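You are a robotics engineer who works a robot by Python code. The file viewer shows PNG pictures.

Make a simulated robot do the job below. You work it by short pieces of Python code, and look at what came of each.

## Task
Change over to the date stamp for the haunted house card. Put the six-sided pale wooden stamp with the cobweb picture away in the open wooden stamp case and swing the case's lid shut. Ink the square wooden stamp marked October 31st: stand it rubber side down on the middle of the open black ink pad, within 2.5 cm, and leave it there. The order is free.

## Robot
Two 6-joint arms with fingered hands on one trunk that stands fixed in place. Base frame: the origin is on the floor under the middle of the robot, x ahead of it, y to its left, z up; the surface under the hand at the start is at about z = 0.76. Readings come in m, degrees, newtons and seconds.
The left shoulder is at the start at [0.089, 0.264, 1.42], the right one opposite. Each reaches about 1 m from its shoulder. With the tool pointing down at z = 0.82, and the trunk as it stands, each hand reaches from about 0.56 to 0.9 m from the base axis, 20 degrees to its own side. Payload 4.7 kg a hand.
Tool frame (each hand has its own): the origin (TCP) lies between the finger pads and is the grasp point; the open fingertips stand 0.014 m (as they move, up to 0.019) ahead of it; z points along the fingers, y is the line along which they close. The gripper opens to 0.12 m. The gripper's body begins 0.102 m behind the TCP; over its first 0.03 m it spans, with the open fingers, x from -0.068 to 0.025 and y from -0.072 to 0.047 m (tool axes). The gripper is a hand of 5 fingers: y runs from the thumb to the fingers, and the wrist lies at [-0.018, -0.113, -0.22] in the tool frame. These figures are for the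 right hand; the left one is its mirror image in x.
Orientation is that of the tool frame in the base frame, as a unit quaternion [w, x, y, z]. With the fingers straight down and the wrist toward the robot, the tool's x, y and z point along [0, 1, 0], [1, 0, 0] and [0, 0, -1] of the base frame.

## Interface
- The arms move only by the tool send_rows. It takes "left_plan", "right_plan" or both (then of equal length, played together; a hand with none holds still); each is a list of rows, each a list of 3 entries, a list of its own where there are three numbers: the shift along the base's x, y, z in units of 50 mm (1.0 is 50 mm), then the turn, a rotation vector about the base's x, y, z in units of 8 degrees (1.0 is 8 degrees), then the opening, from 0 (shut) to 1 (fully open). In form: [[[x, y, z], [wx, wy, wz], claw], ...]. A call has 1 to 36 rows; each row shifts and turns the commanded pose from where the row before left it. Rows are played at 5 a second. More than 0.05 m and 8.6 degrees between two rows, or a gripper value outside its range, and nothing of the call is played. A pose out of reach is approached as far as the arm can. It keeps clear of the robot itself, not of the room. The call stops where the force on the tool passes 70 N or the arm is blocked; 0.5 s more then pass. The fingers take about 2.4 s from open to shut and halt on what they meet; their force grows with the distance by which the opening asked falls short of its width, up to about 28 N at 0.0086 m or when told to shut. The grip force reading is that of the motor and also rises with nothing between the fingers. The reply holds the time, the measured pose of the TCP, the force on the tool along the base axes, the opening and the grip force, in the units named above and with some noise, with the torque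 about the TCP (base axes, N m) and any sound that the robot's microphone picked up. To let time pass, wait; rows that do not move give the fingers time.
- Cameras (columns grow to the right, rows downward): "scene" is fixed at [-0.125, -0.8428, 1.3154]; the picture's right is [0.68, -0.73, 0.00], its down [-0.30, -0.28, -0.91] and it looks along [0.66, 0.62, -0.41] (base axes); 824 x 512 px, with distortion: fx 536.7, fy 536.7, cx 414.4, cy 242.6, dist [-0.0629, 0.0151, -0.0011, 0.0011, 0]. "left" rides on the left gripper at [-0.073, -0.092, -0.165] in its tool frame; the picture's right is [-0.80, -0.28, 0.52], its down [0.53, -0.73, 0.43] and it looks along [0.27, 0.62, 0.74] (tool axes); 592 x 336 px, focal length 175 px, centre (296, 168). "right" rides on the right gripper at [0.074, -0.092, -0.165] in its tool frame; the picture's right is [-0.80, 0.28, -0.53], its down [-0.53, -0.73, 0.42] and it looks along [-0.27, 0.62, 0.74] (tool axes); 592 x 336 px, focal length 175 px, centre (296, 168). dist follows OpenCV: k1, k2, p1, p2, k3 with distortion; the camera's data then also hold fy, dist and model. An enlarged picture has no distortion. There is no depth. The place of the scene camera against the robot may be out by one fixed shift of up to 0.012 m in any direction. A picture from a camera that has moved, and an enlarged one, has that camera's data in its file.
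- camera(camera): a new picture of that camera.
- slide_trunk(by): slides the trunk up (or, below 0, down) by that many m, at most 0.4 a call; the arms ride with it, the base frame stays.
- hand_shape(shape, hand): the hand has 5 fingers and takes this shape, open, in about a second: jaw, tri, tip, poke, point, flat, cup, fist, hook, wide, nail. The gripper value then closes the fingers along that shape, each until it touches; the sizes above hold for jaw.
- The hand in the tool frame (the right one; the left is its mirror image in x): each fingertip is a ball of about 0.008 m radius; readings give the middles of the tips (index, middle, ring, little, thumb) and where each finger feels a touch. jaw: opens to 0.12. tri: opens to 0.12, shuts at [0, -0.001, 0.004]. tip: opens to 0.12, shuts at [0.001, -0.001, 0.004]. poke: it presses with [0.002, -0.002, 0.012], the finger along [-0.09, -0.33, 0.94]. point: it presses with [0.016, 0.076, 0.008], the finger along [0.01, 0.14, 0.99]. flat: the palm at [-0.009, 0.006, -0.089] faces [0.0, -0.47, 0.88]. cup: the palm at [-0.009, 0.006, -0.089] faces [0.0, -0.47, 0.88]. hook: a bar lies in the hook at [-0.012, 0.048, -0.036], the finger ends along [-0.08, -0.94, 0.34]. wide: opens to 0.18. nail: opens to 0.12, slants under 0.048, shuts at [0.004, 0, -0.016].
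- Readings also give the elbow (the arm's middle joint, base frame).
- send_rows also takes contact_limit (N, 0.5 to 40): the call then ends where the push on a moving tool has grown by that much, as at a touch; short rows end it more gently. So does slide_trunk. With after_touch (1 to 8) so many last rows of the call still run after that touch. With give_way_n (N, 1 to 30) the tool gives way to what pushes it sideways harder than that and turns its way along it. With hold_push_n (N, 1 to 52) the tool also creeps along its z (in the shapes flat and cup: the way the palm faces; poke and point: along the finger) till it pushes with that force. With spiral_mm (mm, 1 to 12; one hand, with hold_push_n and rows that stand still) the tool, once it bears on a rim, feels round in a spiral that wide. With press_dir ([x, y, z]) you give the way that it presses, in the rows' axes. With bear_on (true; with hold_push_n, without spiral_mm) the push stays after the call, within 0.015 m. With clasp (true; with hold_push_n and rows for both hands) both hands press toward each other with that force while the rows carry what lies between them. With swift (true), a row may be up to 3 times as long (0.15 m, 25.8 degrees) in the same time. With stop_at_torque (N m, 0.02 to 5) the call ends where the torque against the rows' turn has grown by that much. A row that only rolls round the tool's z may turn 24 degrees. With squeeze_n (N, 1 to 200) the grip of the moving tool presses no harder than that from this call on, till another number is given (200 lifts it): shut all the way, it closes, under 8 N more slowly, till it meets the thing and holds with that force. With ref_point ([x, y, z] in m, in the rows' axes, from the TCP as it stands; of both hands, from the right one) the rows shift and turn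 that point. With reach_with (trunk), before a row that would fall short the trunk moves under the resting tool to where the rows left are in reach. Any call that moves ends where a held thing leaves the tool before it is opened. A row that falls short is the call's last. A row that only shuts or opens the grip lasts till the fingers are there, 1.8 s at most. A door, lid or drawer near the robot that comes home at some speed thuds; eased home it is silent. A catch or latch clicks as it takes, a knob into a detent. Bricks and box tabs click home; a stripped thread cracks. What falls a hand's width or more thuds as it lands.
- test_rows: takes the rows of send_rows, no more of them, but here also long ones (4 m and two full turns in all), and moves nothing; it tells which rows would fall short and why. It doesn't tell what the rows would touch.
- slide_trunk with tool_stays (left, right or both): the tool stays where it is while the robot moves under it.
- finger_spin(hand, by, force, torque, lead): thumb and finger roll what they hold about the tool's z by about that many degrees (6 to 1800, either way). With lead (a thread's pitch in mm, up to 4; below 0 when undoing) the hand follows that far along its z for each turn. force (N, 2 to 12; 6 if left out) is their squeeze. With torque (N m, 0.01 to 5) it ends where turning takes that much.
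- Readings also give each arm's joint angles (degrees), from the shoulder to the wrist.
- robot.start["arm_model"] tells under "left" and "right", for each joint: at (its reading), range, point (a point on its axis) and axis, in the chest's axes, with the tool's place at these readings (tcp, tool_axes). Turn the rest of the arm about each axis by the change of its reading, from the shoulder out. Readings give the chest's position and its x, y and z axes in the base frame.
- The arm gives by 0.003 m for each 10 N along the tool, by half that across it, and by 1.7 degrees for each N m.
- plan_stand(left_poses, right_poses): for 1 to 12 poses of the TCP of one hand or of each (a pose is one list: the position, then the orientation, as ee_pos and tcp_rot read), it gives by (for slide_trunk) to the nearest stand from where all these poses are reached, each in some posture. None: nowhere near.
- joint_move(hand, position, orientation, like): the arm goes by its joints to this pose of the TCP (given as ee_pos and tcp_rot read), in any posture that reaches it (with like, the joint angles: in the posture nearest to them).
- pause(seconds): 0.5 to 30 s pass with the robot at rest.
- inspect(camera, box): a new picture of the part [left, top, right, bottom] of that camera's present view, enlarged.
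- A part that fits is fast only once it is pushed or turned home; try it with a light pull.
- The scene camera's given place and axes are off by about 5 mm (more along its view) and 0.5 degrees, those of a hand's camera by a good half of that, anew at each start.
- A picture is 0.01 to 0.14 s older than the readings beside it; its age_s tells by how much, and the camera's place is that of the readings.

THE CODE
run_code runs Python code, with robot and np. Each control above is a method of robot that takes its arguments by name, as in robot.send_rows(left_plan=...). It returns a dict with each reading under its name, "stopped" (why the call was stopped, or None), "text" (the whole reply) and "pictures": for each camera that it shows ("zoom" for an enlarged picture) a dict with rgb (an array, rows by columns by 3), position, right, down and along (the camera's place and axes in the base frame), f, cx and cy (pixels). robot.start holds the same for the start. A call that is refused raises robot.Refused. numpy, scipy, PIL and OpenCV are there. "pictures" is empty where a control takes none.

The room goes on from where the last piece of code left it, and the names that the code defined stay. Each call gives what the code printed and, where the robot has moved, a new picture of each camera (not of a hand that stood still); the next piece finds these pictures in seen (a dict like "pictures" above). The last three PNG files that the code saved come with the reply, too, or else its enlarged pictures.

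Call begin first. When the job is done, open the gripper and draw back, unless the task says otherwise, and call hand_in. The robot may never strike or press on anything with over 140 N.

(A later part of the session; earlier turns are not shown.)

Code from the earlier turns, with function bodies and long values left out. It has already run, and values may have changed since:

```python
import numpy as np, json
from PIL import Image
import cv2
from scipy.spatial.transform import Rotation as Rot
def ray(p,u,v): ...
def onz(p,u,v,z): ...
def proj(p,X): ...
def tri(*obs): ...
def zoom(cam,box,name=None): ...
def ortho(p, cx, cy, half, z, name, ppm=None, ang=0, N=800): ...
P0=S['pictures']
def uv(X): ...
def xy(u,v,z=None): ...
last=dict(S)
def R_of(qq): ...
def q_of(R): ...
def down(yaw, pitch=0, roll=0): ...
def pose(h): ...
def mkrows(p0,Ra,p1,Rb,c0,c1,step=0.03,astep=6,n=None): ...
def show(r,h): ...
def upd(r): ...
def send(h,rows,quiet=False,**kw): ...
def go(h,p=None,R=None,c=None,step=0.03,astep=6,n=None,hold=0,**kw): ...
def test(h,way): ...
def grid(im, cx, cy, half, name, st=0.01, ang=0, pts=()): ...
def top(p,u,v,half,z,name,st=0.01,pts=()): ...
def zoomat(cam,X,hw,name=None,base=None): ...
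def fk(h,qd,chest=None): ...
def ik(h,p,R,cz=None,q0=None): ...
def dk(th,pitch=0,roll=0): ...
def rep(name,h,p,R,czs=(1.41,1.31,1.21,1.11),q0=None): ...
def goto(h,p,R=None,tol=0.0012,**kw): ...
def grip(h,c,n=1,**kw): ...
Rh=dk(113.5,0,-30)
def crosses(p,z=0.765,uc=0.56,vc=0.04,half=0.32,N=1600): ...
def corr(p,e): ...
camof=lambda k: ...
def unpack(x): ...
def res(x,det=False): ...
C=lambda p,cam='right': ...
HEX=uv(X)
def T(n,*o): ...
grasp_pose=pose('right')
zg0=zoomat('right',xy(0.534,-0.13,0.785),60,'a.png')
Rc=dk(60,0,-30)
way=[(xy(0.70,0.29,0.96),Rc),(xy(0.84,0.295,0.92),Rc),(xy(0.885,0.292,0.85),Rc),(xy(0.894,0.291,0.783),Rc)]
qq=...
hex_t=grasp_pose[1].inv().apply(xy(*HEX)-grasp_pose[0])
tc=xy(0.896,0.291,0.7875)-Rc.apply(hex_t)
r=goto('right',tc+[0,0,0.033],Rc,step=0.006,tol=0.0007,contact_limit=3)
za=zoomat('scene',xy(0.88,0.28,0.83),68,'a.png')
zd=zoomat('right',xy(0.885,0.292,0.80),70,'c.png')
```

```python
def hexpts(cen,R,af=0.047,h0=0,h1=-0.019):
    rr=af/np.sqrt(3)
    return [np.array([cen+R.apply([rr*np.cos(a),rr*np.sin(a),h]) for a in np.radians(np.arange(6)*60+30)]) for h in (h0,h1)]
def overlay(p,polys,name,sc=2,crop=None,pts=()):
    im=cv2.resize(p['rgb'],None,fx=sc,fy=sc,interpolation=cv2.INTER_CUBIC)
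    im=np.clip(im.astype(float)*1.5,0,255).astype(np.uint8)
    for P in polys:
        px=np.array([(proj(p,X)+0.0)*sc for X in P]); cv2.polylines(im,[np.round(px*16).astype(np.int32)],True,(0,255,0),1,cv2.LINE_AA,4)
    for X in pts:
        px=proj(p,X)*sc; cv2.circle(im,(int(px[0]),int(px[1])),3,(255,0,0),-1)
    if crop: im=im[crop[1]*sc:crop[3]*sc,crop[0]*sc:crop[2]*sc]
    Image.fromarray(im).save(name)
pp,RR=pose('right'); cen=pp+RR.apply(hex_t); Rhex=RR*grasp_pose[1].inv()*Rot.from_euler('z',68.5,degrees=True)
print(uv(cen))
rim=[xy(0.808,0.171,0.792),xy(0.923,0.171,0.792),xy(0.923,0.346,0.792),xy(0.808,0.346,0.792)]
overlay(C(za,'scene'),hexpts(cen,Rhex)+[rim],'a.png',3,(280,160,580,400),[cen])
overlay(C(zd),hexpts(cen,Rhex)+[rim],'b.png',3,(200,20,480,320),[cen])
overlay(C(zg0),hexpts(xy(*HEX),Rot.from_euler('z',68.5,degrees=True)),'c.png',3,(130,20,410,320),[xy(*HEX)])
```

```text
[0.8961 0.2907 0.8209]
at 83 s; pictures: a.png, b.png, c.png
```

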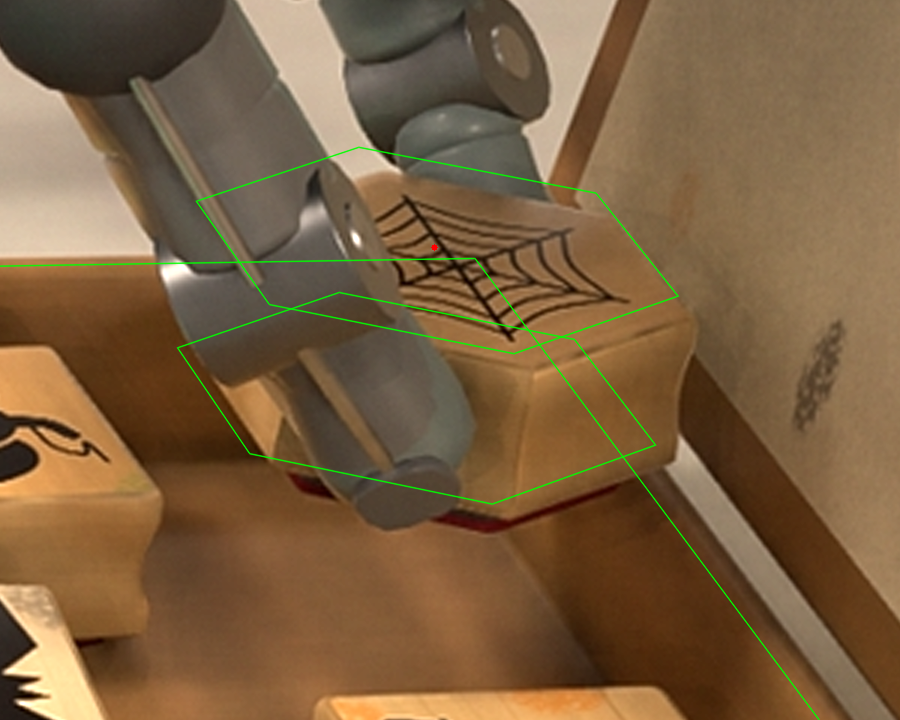

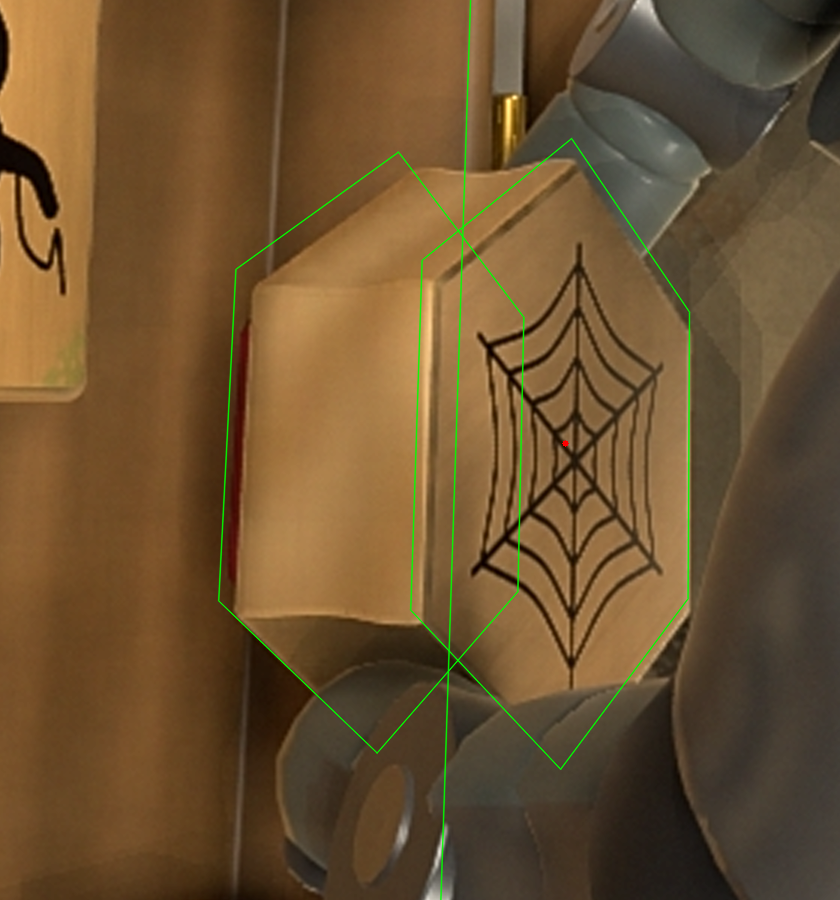

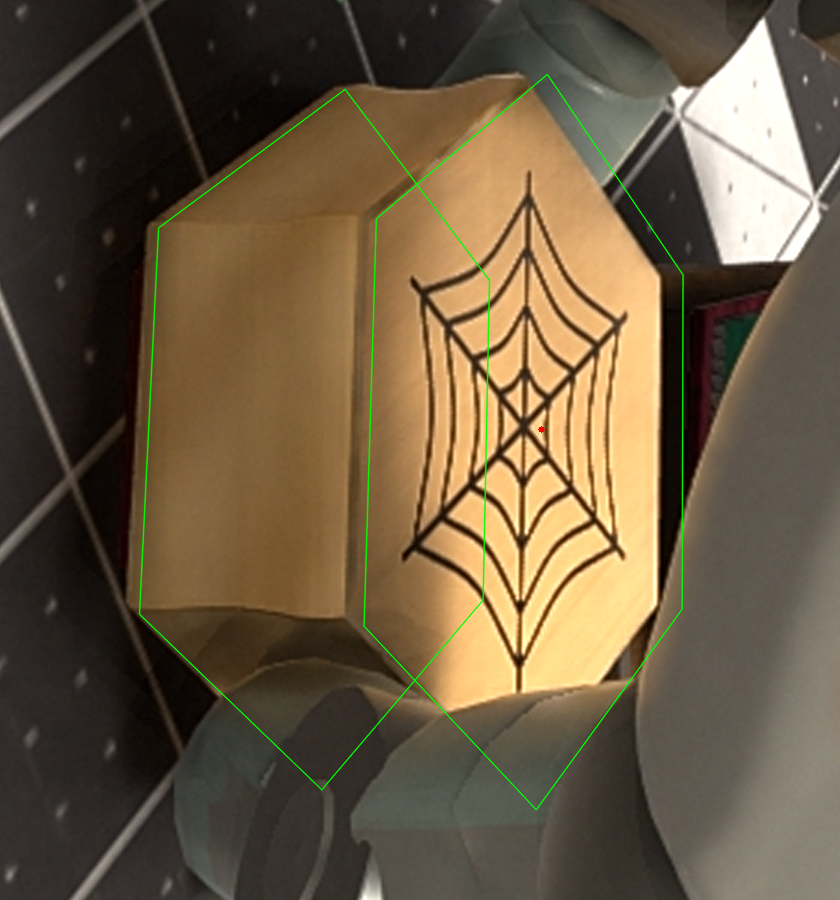

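```python
T('web',(C(za,'scene'),280+461/3,160+264/3),(C(zd),200+575/3,20+460/3))
tc2=tc+xy(-0.003,0.0005,0)
goto('right',tc2+[0,0,0.031],Rc,step=0.003,tol=0.0007,contact_limit=3)
r=go('right',tc2+[0,0,0.016],Rc,step=0.002,contact_limit=2.5)
za=zoomat('scene',xy(0.88,0.28,0.82),68,'a.png')
zd=zoomat('right',xy(0.885,0.292,0.79),70,'c.png')
```

```text
web [0.899  0.2893 0.8199] [0.0003, 0.0003]
right t 84.8 stop None pos [ 0.836  -0.424   0.8146] uv [0.891  0.2913] yaw 15.0 z [ 0.131  -0.483  -0.8658] F [-0.1, 0.5, -0.4] T [0.02, 0.02, 0.04] gap 0.0434 grip 10.0
    right joints allow a turn about the tool's z of: [70.0, -50.0]
    right_touch [[0.0003, 0.0229, 0.0044], None, None, None, [-0.0003, -0.0245, 0.0029]]
right t 86.9 stop None pos [ 0.8385 -0.4232  0.7977] uv [0.8922 0.2937] yaw 15.0 z [ 0.131  -0.483  -0.8658] F [-0.1, 0.2, -0.5] T [-0.02, -0.01, 0.0] gap 0.0434 grip 9.9
    right joints allow a turn about the tool's z of: [60.0, -40.0]
    right_touch [[-0.0008, 0.0227, 0.004], None, None, None, [-0.0005, -0.0239, 0.0033]]
at 87 s; pictures: scene, right, a.png, c.png
```

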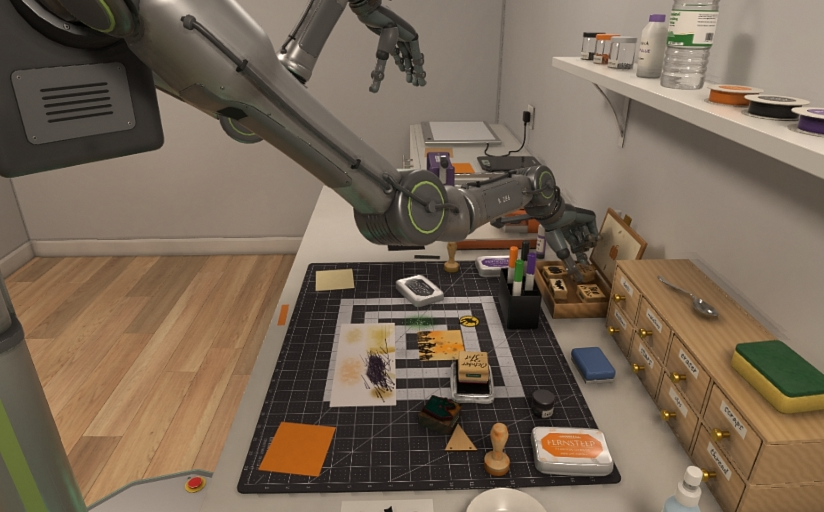

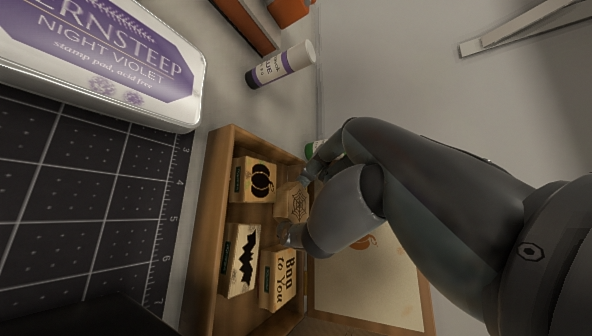

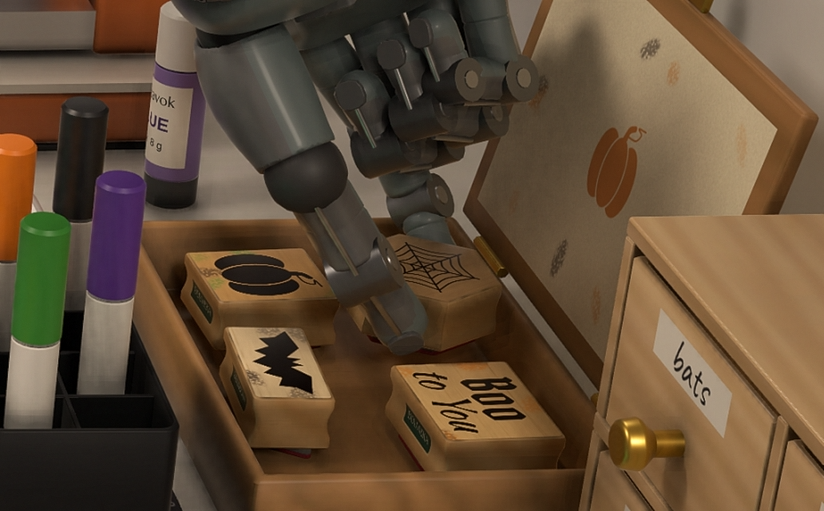

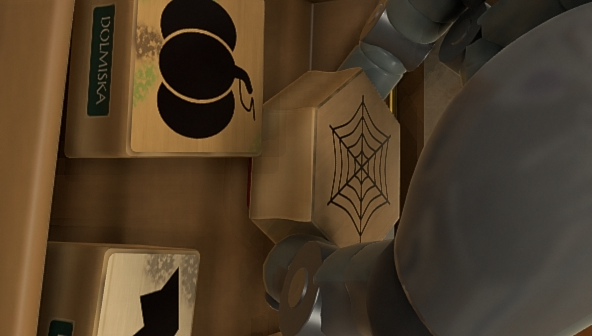

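```python
p,_=pose('right')
r=go('right',p+xy(-0.0005,-0.0015,-0.02),Rc,step=0.0015,contact_limit=2.5)
r=upd(robot.pause(seconds=0.6)); show(r,'right'); print(r['right_mean force'])
za=zoomat('scene',xy(0.88,0.28,0.81),68,'a.png')
zd=zoomat('right',xy(0.885,0.292,0.785),70,'c.png')
```

```text
right t 90.0 stop stopped in row 13 (right hand): the force on the tool changed by as much as was asked; the commanded pose now lies on the row's line, as far along as the tool got pos [ 0.838  -0.4241  0.7854] uv [0.8924 0.2927] yaw 15.0 z [ 0.131  -0.483  -0.8658] F [0.2, -0.2, 1.0] T [-0.01, -0.04, 0.01] gap 0.0433 grip 9.9
    right joints allow a turn about the tool's z of: [60.0, -40.0] | stopped in row 13 (right hand): the force on the tool changed by as much as was asked; the commanded pose now lies on the row's line, as far along as the tool got
    right_touch [[0.001, 0.0229, 0.004], None, None, None, [0.0, -0.0245, 0.0027]]
right t 90.6 stop None pos [ 0.8379 -0.4239  0.7854] uv [0.8922 0.2927] yaw 15.0 z [ 0.131  -0.483  -0.8658] F [0.2, 0.7, 1.3] T [0.02, -0.03, 0.03] gap 0.0433 grip 9.6
    right_touch [[-0.0004, 0.0236, 0.0045], None, None, None, [-0.0001, -0.0241, 0.003]]
[-0.04, -0.01, 0.86]
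at 91 s; pictures: scene, right, a.png, c.png
```

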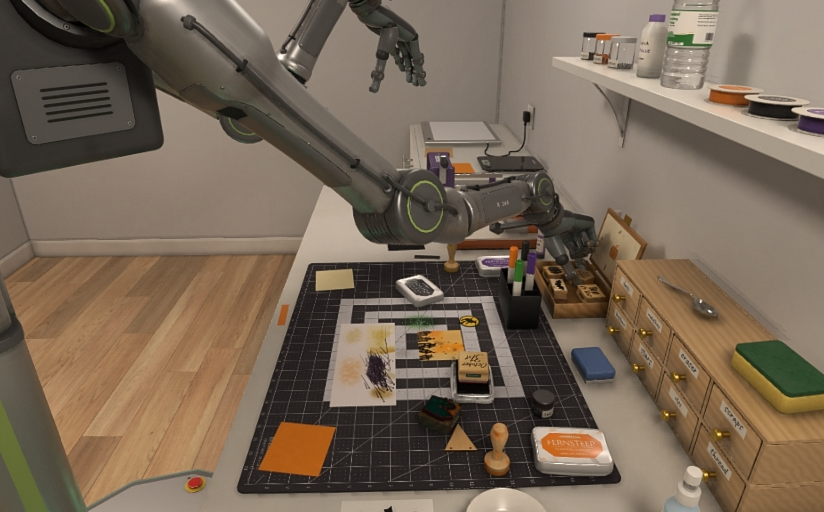

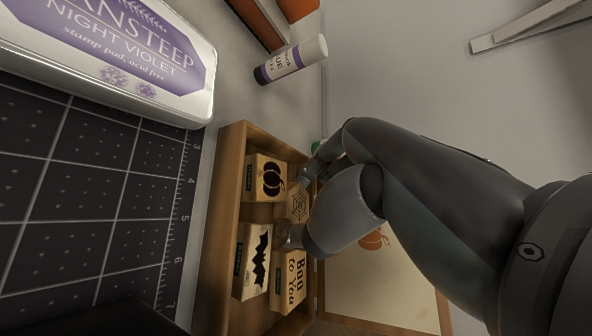

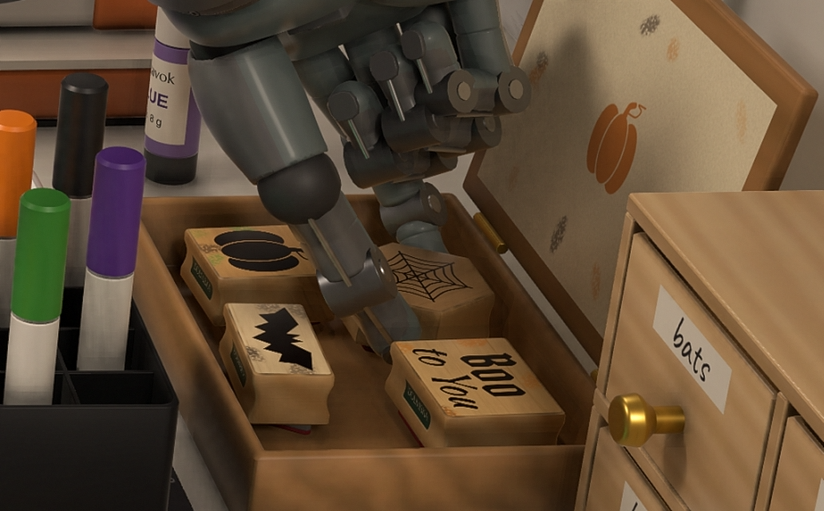

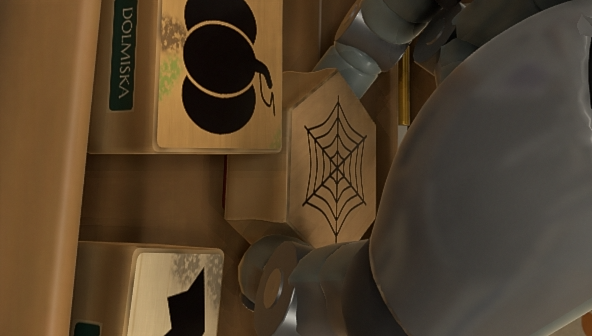

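```python
r=grip('right',0.45,n=4); print(r['right_fingertips'])
zoomat('right',xy(0.885,0.292,0.785),70,'c.png')
p,_=pose('right')
r=go('right',p+xy(-0.001,0,0.03),Rc,step=0.003,contact_limit=3)
if not r['stopped']:
    r=go('right',xy(0.86,0.295,0.90),Rc,step=0.012)
za=zoomat('scene',xy(0.88,0.28,0.83),68,'a.png')
zd=zoomat('right',xy(0.87,0.27,0.79),90)
top(C(zd),0.87,0.27,0.09,0.79,'b.png')
```

```text
right t 92.5 stop None pos [ 0.8369 -0.4235  0.7851] uv [0.8912 0.2923] yaw 15.0 z [ 0.131  -0.483  -0.8658] F [0.0, 0.0, -0.5] T [-0.01, 0.02, -0.03] gap 0.0546 grip 0.0
    right joints allow a turn about the tool's z of: [60.0, -40.0]
[[0.0001, 0.035, 0.0049], [-0.01, -0.0049, -0.056], [-0.03, -0.0079, -0.0669], [-0.0431, -0.0096, -0.0738], [0.0007, -0.0364, 0.0027]]
right t 95.3 stop None pos [ 0.8362 -0.4237  0.8143] uv [0.8909 0.2917] yaw 15.0 z [ 0.131  -0.483  -0.8658] F [0.8, 0.5, -0.5] T [-0.03, -0.01, 0.0] gap 0.0547 grip 0.0
    right joints allow a turn about the tool's z of: [70.0, -40.0]
right t 97.5 stop None pos [ 0.8178 -0.399   0.9015] uv [0.8604 0.2961] yaw 15.0 z [ 0.131  -0.483  -0.8658] F [0.6, -0.1, 0.1] T [0.02, 0.04, 0.01] gap 0.0547 grip 0.1
    right joints allow a turn about the tool's z of: [100.0, -70.0]
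at 97 s; pictures: scene, right, c.png, a.png, b.png
```

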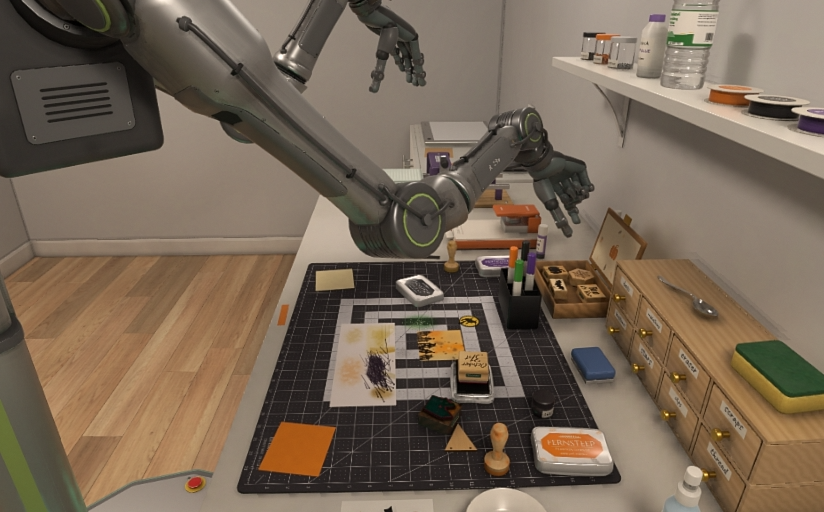

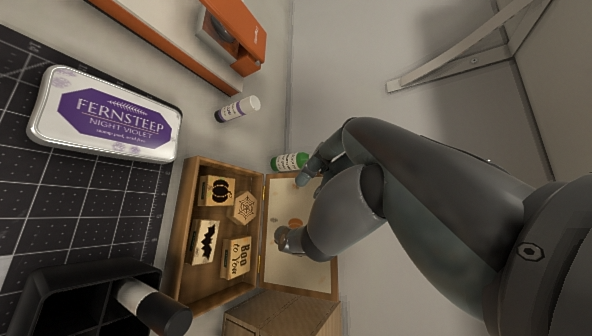

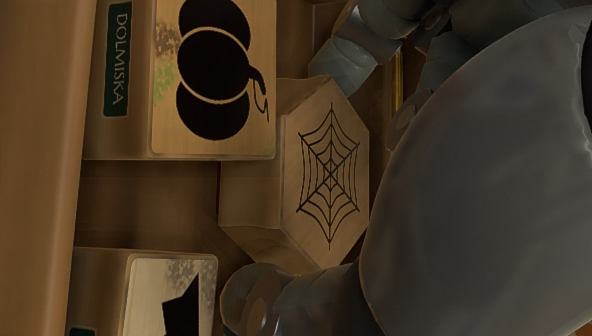

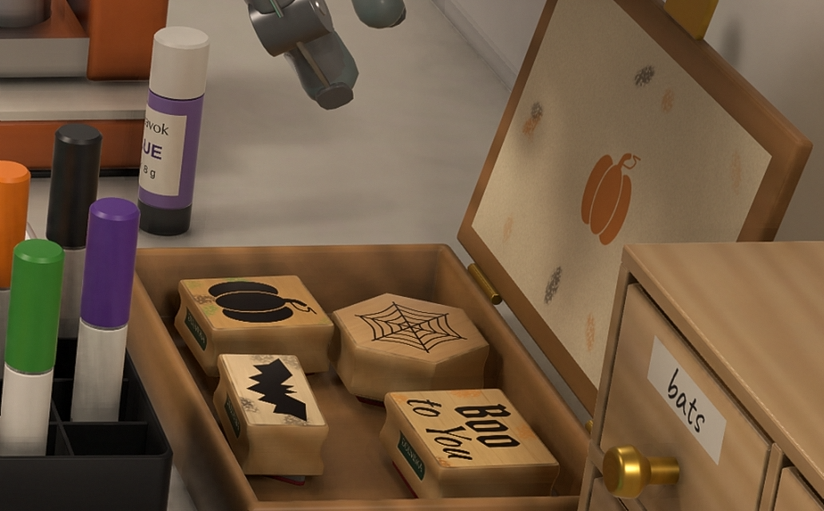

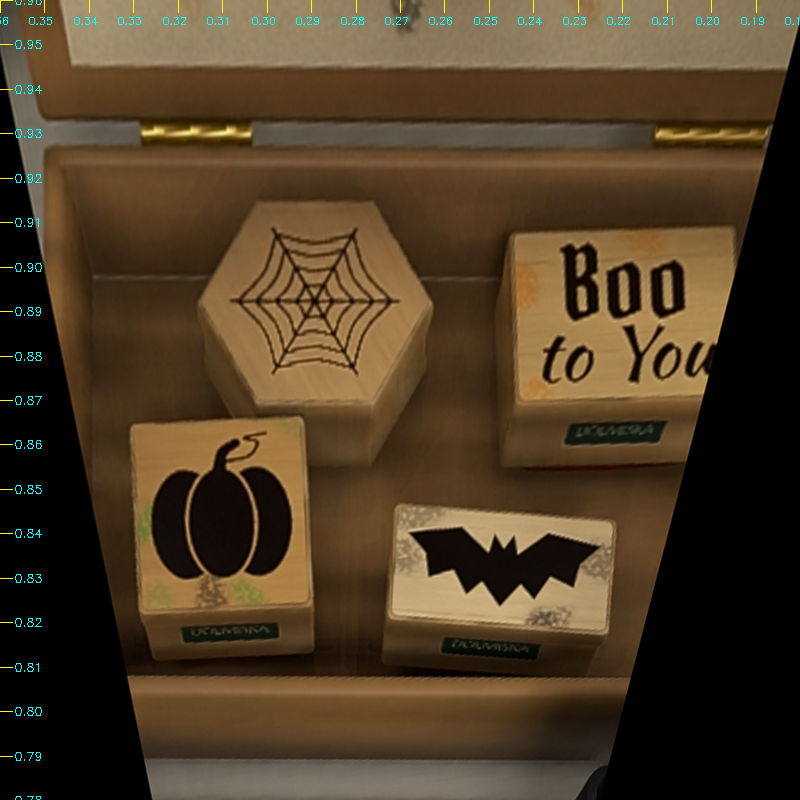

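```python
zs4=zoomat('scene',xy(0.95,0.258,0.90),68,'a.png')
zl4=zoomat('left',xy(0.95,0.258,0.89),50,'b.png')
T('shelf corner top',(C(P0['scene'],'scene'),552,58),(C(P0['left'],'left'),309,40))
T('shelf corner bot',(C(P0['scene'],'scene'),553,66),(C(P0['left'],'left'),311,47))
Hh=np.array([0.930,0.7925]); L=0.135
def arc(al,L=L,off=0.003):
    a=np.radians(al); return Hh+L*np.array([-np.sin(a),np.cos(a)])+off*np.array([np.cos(a),np.sin(a)])
for th in (90,80):
  for cz in (1.34,1.28):
    qq=None
    for al,ro in ((-14,-50),(10,-42),(35,-28),(60,-12),(90,3)):
        u_,z_=arc(al);R=dk(th,0,ro);p=xy(u_,0.258,z_)
        qq,e,J=ik('right',p,R,cz,qq);print(th,cz,al,round(e,1),np.round(qq),'elb',np.round(uv(J[3]),3),'wr',np.round(uv(J[5]),3),'cam',np.round(uv(p+R.apply([0.074,-0.092,-0.165])),3))
```

```text
shelf corner top [0.8906 0.6456 1.1881] [0.0022, 0.0022]
shelf corner bot [0.897  0.6538 1.1684] [0.0018, 0.0018]
90 1.34 -14 0.0 [ 35.  28.   0.  63.  30. -40. -67.] elb [ 0.557 -0.065  1.057] wr [0.808 0.144 1.078] cam [0.792 0.166 0.972]
90 1.34 10 0.0 [ 31.  28.   0.  74.  29. -52. -58.] elb [ 0.544 -0.08   1.041] wr [0.775 0.144 1.102] cam [0.744 0.166 0.999]
90 1.34 35 0.0 [ 31.  28.   0.  76.  36. -63. -52.] elb [ 0.542 -0.082  1.038] wr [0.767 0.144 1.108] cam [0.712 0.166 1.016]
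90 1.34 60 0.0 [ 32.  28.   0.  69.  46. -68. -51.] elb [ 0.545 -0.074  1.043] wr [0.786 0.144 1.082] cam [0.708 0.166 1.009]
90 1.34 90 0.0 [ 38.  27.   0.  46.  58. -68. -60.] elb [ 0.558 -0.04   1.065] wr [0.824 0.144 1.015] cam [0.73  0.166 0.964]
90 1.28 -14 0.0 [ 36.  31.   0.  70.  29. -48. -62.] elb [ 0.571 -0.072  1.012] wr [0.808 0.144 1.078] cam [0.792 0.166 0.972]
90 1.28 10 0.0 [ 34.  31.   0.  80.  30. -59. -55.] elb [ 0.562 -0.083  1.   ] wr [0.775 0.144 1.102] cam [0.744 0.166 0.999]
90 1.28 35 0.0 [ 33.  31.   0.  82.  37. -70. -48.] elb [ 0.561 -0.084  0.997] wr [0.767 0.144 1.108] cam [0.712 0.166 1.016]
90 1.28 60 0.0 [ 34.  30.   0.  75.  47. -75. -46.] elb [ 0.561 -0.079  0.999] wr [0.786 0.144 1.082] cam [0.708 0.166 1.009]
90 1.28 90 0.0 [ 37.  29.   0.  57.  57. -74. -51.] elb [ 0.566 -0.056  1.009] wr [0.824 0.144 1.015] cam [0.73  0.166 0.964]
80 1.34 -14 0.0 [ 36.  25.   0.  63.  12. -42. -49.] elb [ 0.548 -0.044  1.052] wr [0.791 0.174 1.078] cam [0.778 0.198 0.972]
80 1.34 10 0.0 [ 32.  25.   0.  75.  15. -54. -45.] elb [ 0.534 -0.06   1.035] wr [0.758 0.17  1.102] cam [0.731 0.196 0.999]
80 1.34 35 0.0 [ 31.  25.   0.  78.  25. -64. -40.] elb [ 0.531 -0.07   1.03 ] wr [0.749 0.161 1.108] cam [0.698 0.192 1.016]
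80 1.34 60 0.0 [ 31.  26.   0.  73.  38. -67. -39.] elb [ 0.534 -0.074  1.033] wr [0.767 0.151 1.082] cam [0.694 0.186 1.009]
80 1.34 90 0.0 [ 34.  26.   0.  54.  52. -64. -46.] elb [ 0.544 -0.056  1.046] wr [0.804 0.141 1.015] cam [0.715 0.179 0.964]
80 1.28 -14 0.0 [ 37.  28.   0.  70.  13. -50. -48.] elb [ 0.562 -0.049  1.006] wr [0.791 0.174 1.078] cam [0.778 0.198 0.972]
80 1.28 10 0.0 [ 34.  27.   0.  81.  17. -62. -43.] elb [ 0.552 -0.061  0.993] wr [0.758 0.17  1.102] cam [0.731 0.196 0.999]
80 1.28 35 0.0 [ 33.  28.   0.  84.  26. -71. -37.] elb [ 0.551 -0.071  0.989] wr [0.749 0.161 1.108] cam [0.698 0.192 1.016]
80 1.28 60 0.0 [ 33.  29.   0.  79.  39. -74. -34.] elb [ 0.552 -0.078  0.989] wr [0.767 0.151 1.082] cam [0.694 0.186 1.009]
80 1.28 90 0.0 [ 34.  28.   0.  64.  52. -71. -39.] elb [ 0.554 -0.069  0.993] wr [0.804 0.141 1.015] cam [0.715 0.179 0.964]
at 97 s; pictures: a.png, b.png
```

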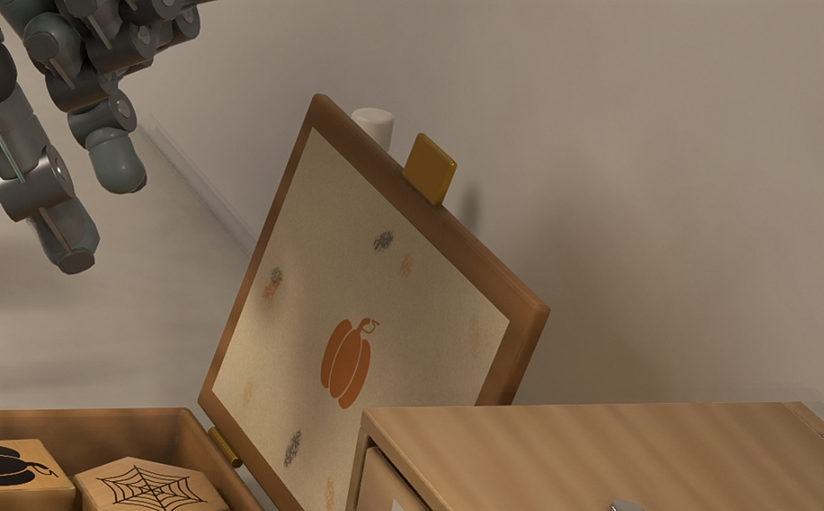

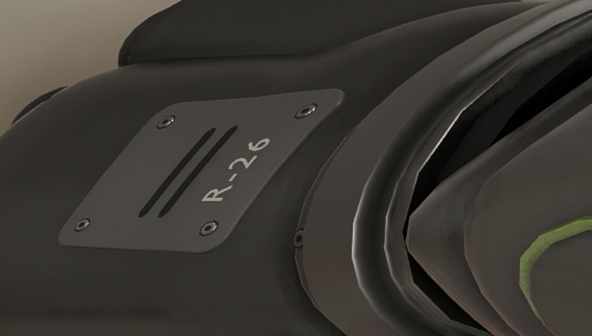

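```python
go('right',xy(0.865,0.28,0.95),Rc,step=0.015,quiet=True)
Rl=dk(90,0,-50)
r=goto('right',xy(0.90,0.258,0.955),Rl,step=0.01,astep=3,hold=2)
zd5=zoomat('right',xy(0.96,0.258,0.915),50,'a.png')
zd6=zoomat('right',xy(0.93,0.258,0.85),110,'b.png')
zs5=zoomat('scene',xy(0.95,0.258,0.90),68,'c.png')
```

```text
right t 102.2 stop None pos [ 0.822  -0.4518  0.9551] uv [0.9007 0.2618] yaw 45.0 z [ 0.5357 -0.5428 -0.6468] F [0.1, 0.0, -0.2] T [-0.04, 0.01, 0.01] gap 0.0547 grip 0.1
    right joints allow a turn about the tool's z of: [200.0, -140.0]
at 102 s; pictures: scene, right, a.png, b.png, c.png
```

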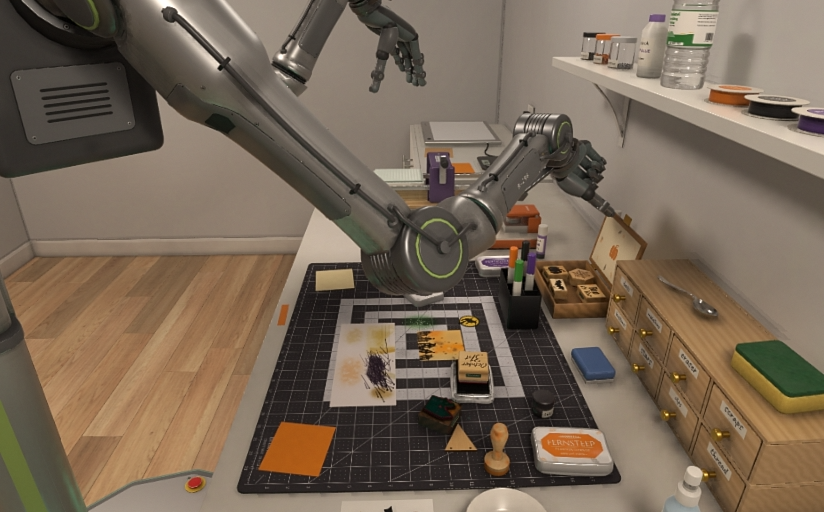

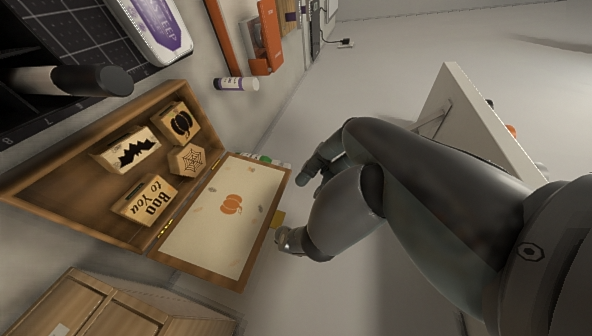

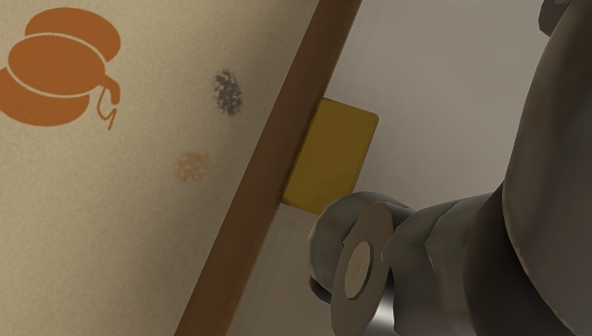

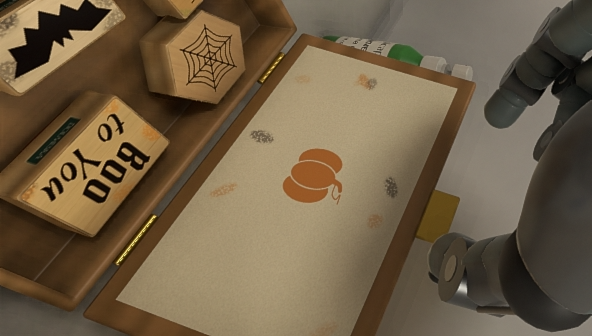

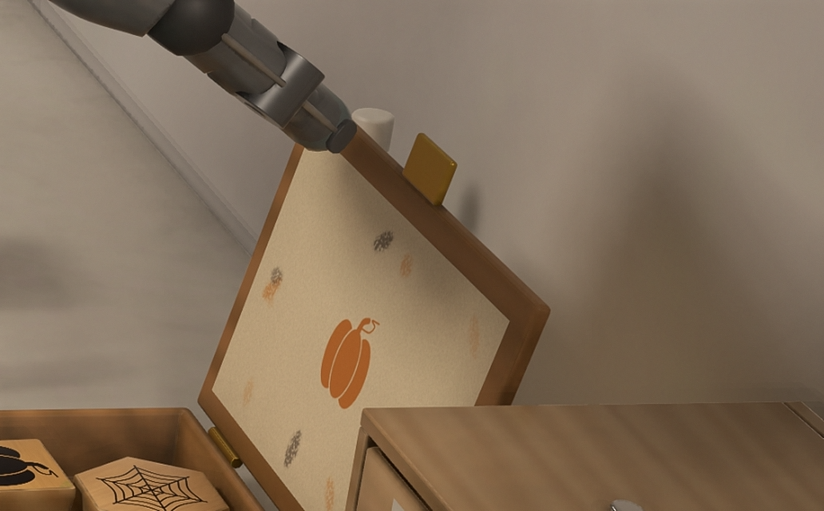

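```python
s5=C(zs5,'scene');d5=C(zd5);d6=C(zd6)
a=T('tab top +v',(s5,419,132),(d5,379,115))
b=T('tab bot +v',(s5,402,170),(d5,323,98))
c=T('tab bot -v',(s5,435,205),(d5,281,203))
T('hinge +v',(s5,212,429),(d6,281,54))
T('hinge -v end',(s5,238,463),(d6,262,82))
T('lid top +v',(s5,314,95),(d6,475,82))
T('lid bot +v',(s5,198,399),(d6,301,34))
T('liner top +v',(s5,313,127),(d6,456,88))
T('liner bot +v',(s5,211,389),(d6,308,46))
def onv(p,x,y,v):
    o,d=ray(p,x,y);o2,d2=uv(o),uv(d);return o2+d2*(v-o2[1])/d2[1]
for px in ((452,164),(458,163),(435,205),(442,204)): print(px,onv(s5,*px,0.243))
for px in ((550,309),(535,307)): print(px,onv(s5,*px,0.167))
print('thumb tip pred',uv(pose('right')[0]+pose('right')[1].apply(last['right_fingertips'][4])))
overlay(s5,[],'a.png',3,(260,60,500,240),[pose('right')[0]+pose('right')[1].apply(last['right_fingertips'][4])])
overlay(d6,[],'b.png',3,(380,40,592,336),[pose('right')[0]+pose('right')[1].apply(last['right_fingertips'][i]) for i in (0,4)])
```

```text
tab top +v [0.9609 0.2739 0.9293] [0.0006, 0.0006]
tab bot +v [0.9572 0.2735 0.9157] [0.0002, 0.0002]
tab bot -v [0.9573 0.2459 0.9151] [0.0007, 0.0007]
hinge +v [0.93   0.3303 0.792 ] [0.0001, 0.0001]
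hinge -v end [0.9328 0.3084 0.7899] [0.0009, 0.0009]
lid top +v [0.9576 0.3526 0.9133] [0.0008, 0.0008]
lid bot +v [0.9316 0.3512 0.7938] [0.0001, 0.0001]
liner top +v [0.9552 0.3437 0.9041] [0.0003, 0.0003]
liner bot +v [0.9332 0.3433 0.8024] [0.0008, 0.0008]
(452, 164) [0.9589 0.243  0.9297]
(458, 163) [0.9608 0.243  0.9301]
(435, 205) [0.9558 0.243  0.9156]
(442, 204) [0.958  0.243  0.9159]
(550, 309) [0.9603 0.167  0.9131]
(535, 307) [0.9555 0.167  0.9138]
thumb tip pred [0.9023 0.2254 0.9531]
at 102 s; pictures: a.png, b.png
```

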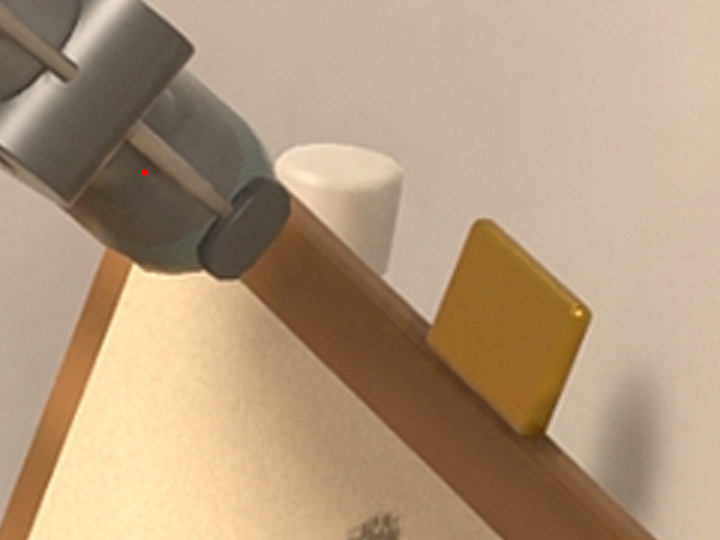

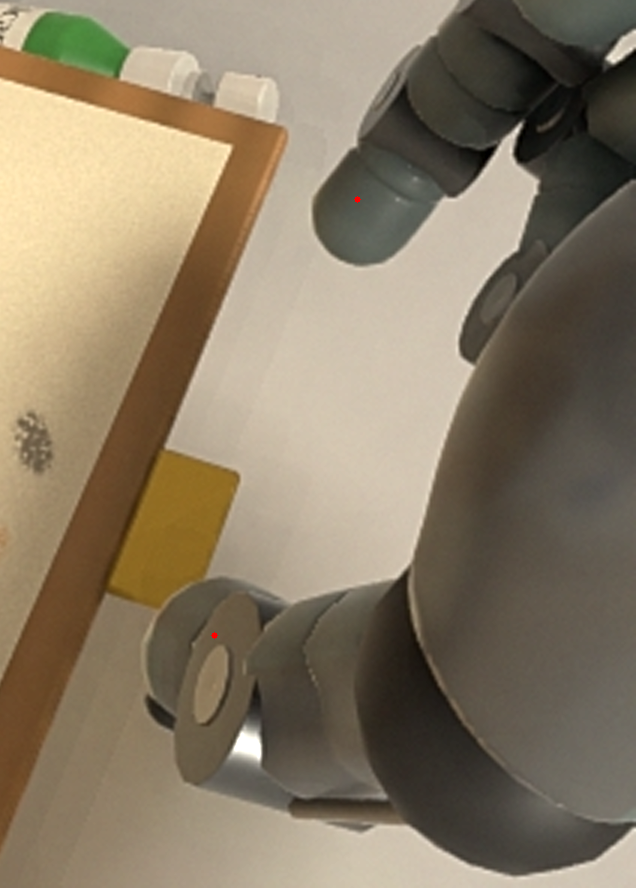

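```python
grip('right',0.38,n=2,quiet=True); print(last['right_fingertips'])
ball=np.array([0,-0.0008,0.0038])
tg=xy(0.958,0.260,0.928)-Rl.apply(ball)
goto('right',tg+xy(-0.02,0,0.012),Rl,step=0.008,tol=0.001,contact_limit=3)
r=goto('right',tg,Rl,step=0.003,tol=0.0008,contact_limit=2)
def tips(): 
    p,R=pose('right'); return [p+R.apply(last['right_fingertips'][i]) for i in (0,4)]
print([uv(t) for t in tips()])
zs6=zoomat('scene',xy(0.95,0.258,0.92),68); zd7=zoomat('right',xy(0.958,0.258,0.925),50)
s6=C(zs6,'scene');d7=C(zd7)
c=proj(s6,xy(0.958,0.258,0.925)).astype(int); print(c)
overlay(s6,[],'a.png',4,(c[0]-110,c[1]-90,c[0]+110,c[1]+90),tips())
overlay(d7,[],'b.png',2,None,tips())
```

```text
[[0.0003, 0.0304, 0.005], [-0.01, -0.0049, -0.056], [-0.0301, -0.0092, -0.0658], [-0.0428, -0.0104, -0.0733], [-0.0008, -0.0325, 0.0031]]
right t 105.8 stop None pos [ 0.8457 -0.4765  0.9441] uv [0.9349 0.2611] yaw 45.1 z [ 0.5438 -0.5395 -0.6428] F [-0.1, -0.9, -0.9] T [-0.01, -0.03, -0.02] gap 0.0472 grip 0.1
    right joints allow a turn about the tool's z of: [170.0, -120.0]
right t 108.8 stop None pos [ 0.8587 -0.4912  0.9301] uv [0.9545 0.2599] yaw 44.9 z [ 0.5375 -0.5455 -0.6431] F [0.2, 1.1, 0.3] T [-0.03, -0.03, 0.03] gap 0.0472 grip 0.1
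    right joints allow a turn about the tool's z of: [140.0, -90.0]
[array([0.9582, 0.2902, 0.9264]), array([0.9574, 0.2273, 0.929 ])]
[415 217]
at 109 s; pictures: scene, right, a.png, b.png
```

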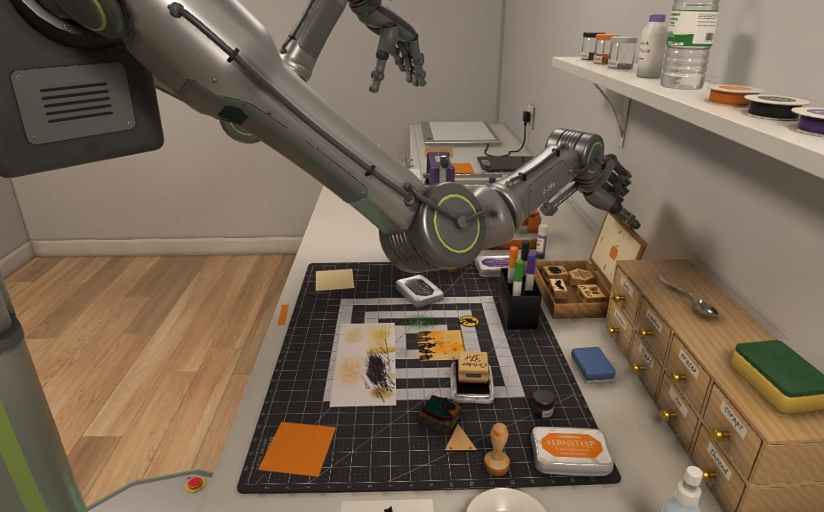

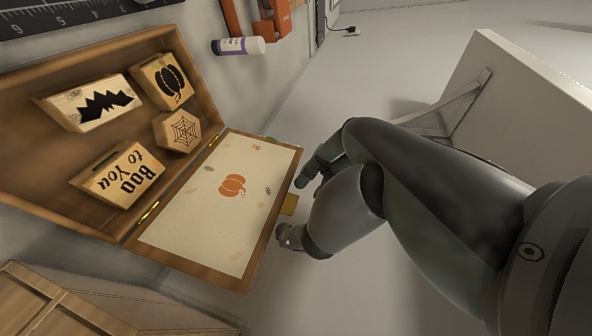

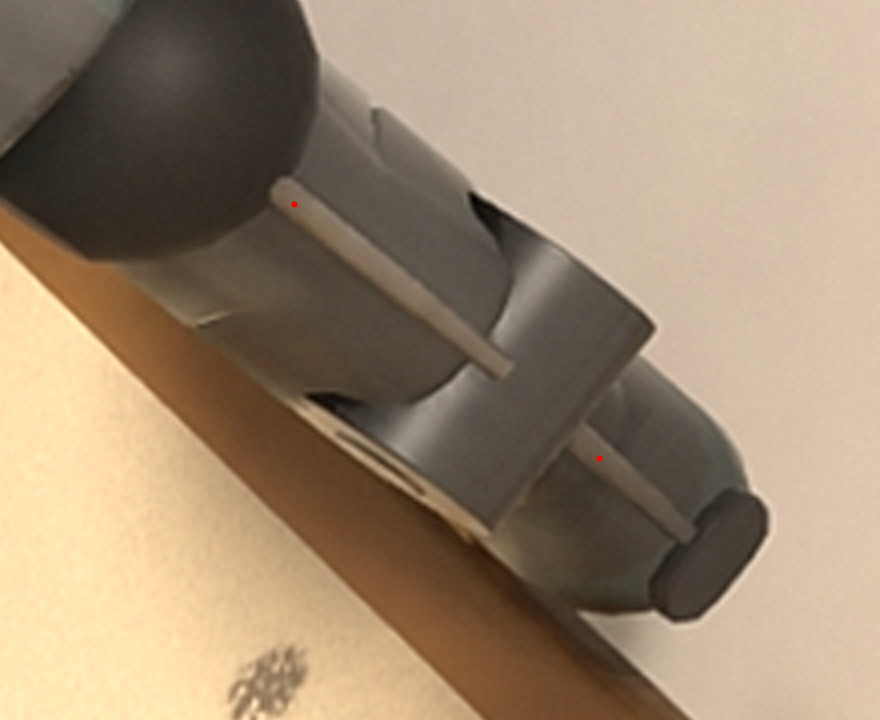

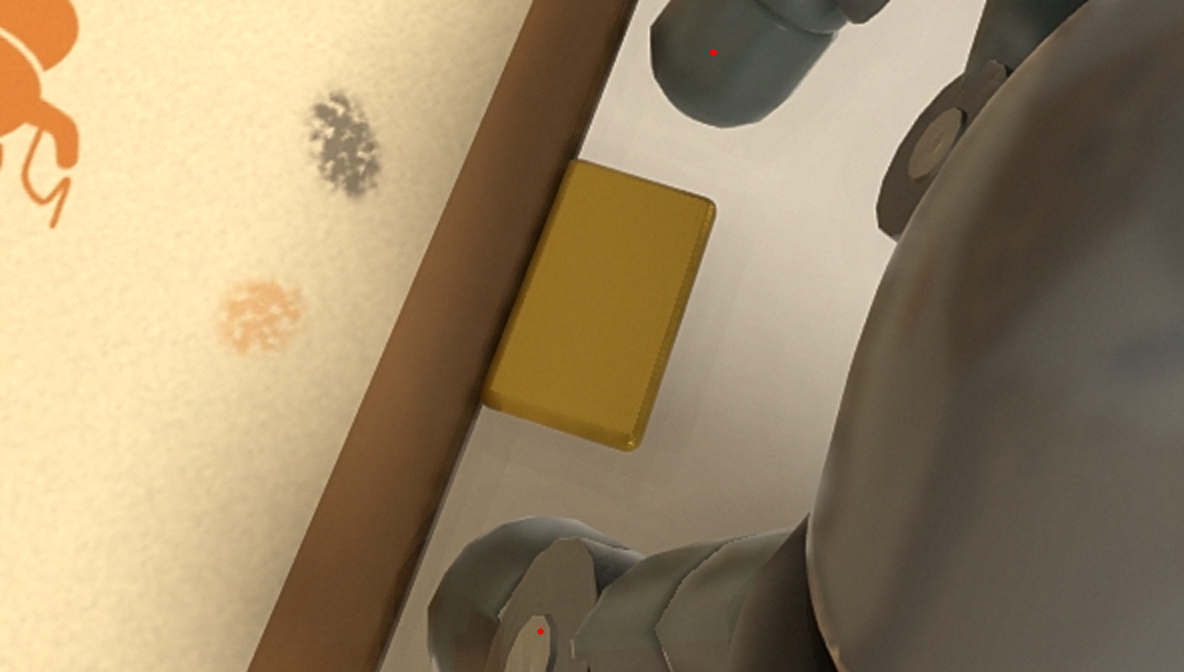

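```python
T('thumb',(s6,c[0]-110+632/4,c[1]-90+490/4),(d7,532/2,620/2))
T('tab top +v',(s5,419,132),(d7,716/2,200/2))
T('tab bot +v',(s5,402,170),(d7,576/2,159/2))
T('tab bot -v',(s5,438,205),(d7,484/2,406/2))
T('tab top -v',(s5,455,163),(d7,636/2,452/2))
T('tab top +v hand only',(d5,379,115),(d7,716/2,200/2))
T('tab bot +v hand only',(d5,323,98),(d7,576/2,159/2))
T('tab bot -v hand only',(d5,281,203),(d7,484/2,406/2))
print('index by v',onv(d7,722/2,57/2,0.290))
```

```text
thumb [0.9614 0.2294 0.9261] [0.0006, 0.0006]
tab top +v [0.9607 0.2739 0.9299] [0.0011, 0.0011]
tab bot +v [0.9573 0.2737 0.9161] [0.0006, 0.0006]
tab bot -v [0.9584 0.2463 0.9154] [0.0011, 0.0011]
tab top -v [0.9615 0.2465 0.9299] [0.0011, 0.0011]
tab top +v hand only [0.9553 0.2713 0.9321] [0.0004, 0.0004]
tab bot +v hand only [0.9532 0.2715 0.9178] [0.0004, 0.0004]
tab bot -v hand only [0.9528 0.2443 0.9181] [0.0005, 0.0005]
index by v [0.9585 0.29   0.9274]
at 109 s; pictures: none, as the robot has not moved
```

```python
p,_=pose('right')
go('right',p+xy(-0.001,0,-0.0003),Rl,n=1,hold=2)
r=grip('right',0.0,n=3,squeeze_n=6)
print(r['right_fingertips'],r['right_touch'],r.get('right_mean force'))
for i in range(3):
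    r=upd(robot.pause(seconds=0.5)); R=pose('right')[1]
    print([None if r['right_touch'][i] is None else np.round(uv(R.apply(np.array(r['right_touch'][i])-r['right_fingertips'][i]))*1000,1) for i in (0,4)],uv(r['right_mean force']),uv(pose('right')[0]))
zd8=zoomat('right',xy(0.958,0.258,0.925),50,'b.png'); zs8=zoomat('scene',xy(0.93,0.258,0.88),68,'a.png')
```

```text
right t 109.5 stop None pos [ 0.8576 -0.4897  0.9292] uv [0.9527 0.2601] yaw 45.1 z [ 0.5438 -0.5395 -0.6428] F [0.5, -0.6, -0.3] T [0.0, 0.01, 0.02] gap 0.0472 grip 0.2
    right joints allow a turn about the tool's z of: [140.0, -90.0]
right t 111.9 stop None pos [ 0.8576 -0.4898  0.9294] uv [0.9528 0.2601] yaw 45.1 z [ 0.5438 -0.5395 -0.6428] F [-0.2, 2.1, -0.4] T [0.06, -0.01, 0.02] gap 0.021 grip 3.3
    right joints allow a turn about the tool's z of: [140.0, -90.0]
    right_touch [[-0.0012, 0.013, 0.0064], None, None, None, [-0.0011, -0.0151, 0.0058]]
[[0.0003, 0.0193, 0.0058], [-0.01, -0.0042, -0.0649], [-0.03, -0.0069, -0.0737], [-0.0431, -0.008, -0.0805], [-0.0001, -0.0227, 0.0029]] [[-0.0012, 0.013, 0.0064], None, None, None, [-0.0011, -0.0151, 0.0058]] [0.02, 0.72, 0.18]
[array([ 1.4, -6.7,  0.2]), array([ 2.4,  6.9, -1. ])] [-0.9122  1.3647 -0.03  ] [0.9528 0.2601 0.9295]
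[array([ 1. , -8. ,  0.3]), array([ 2.7,  6.8, -0.9])] [-0.8768  0.7354  0.    ] [0.9528 0.2601 0.9295]
[array([ 2.7, -6.5,  1. ]), array([ 3.1,  6.8, -1.5])] [-0.594   0.5657 -0.01  ] [0.9528 0.2601 0.9295]
at 113 s; pictures: scene, right, b.png, a.png
```

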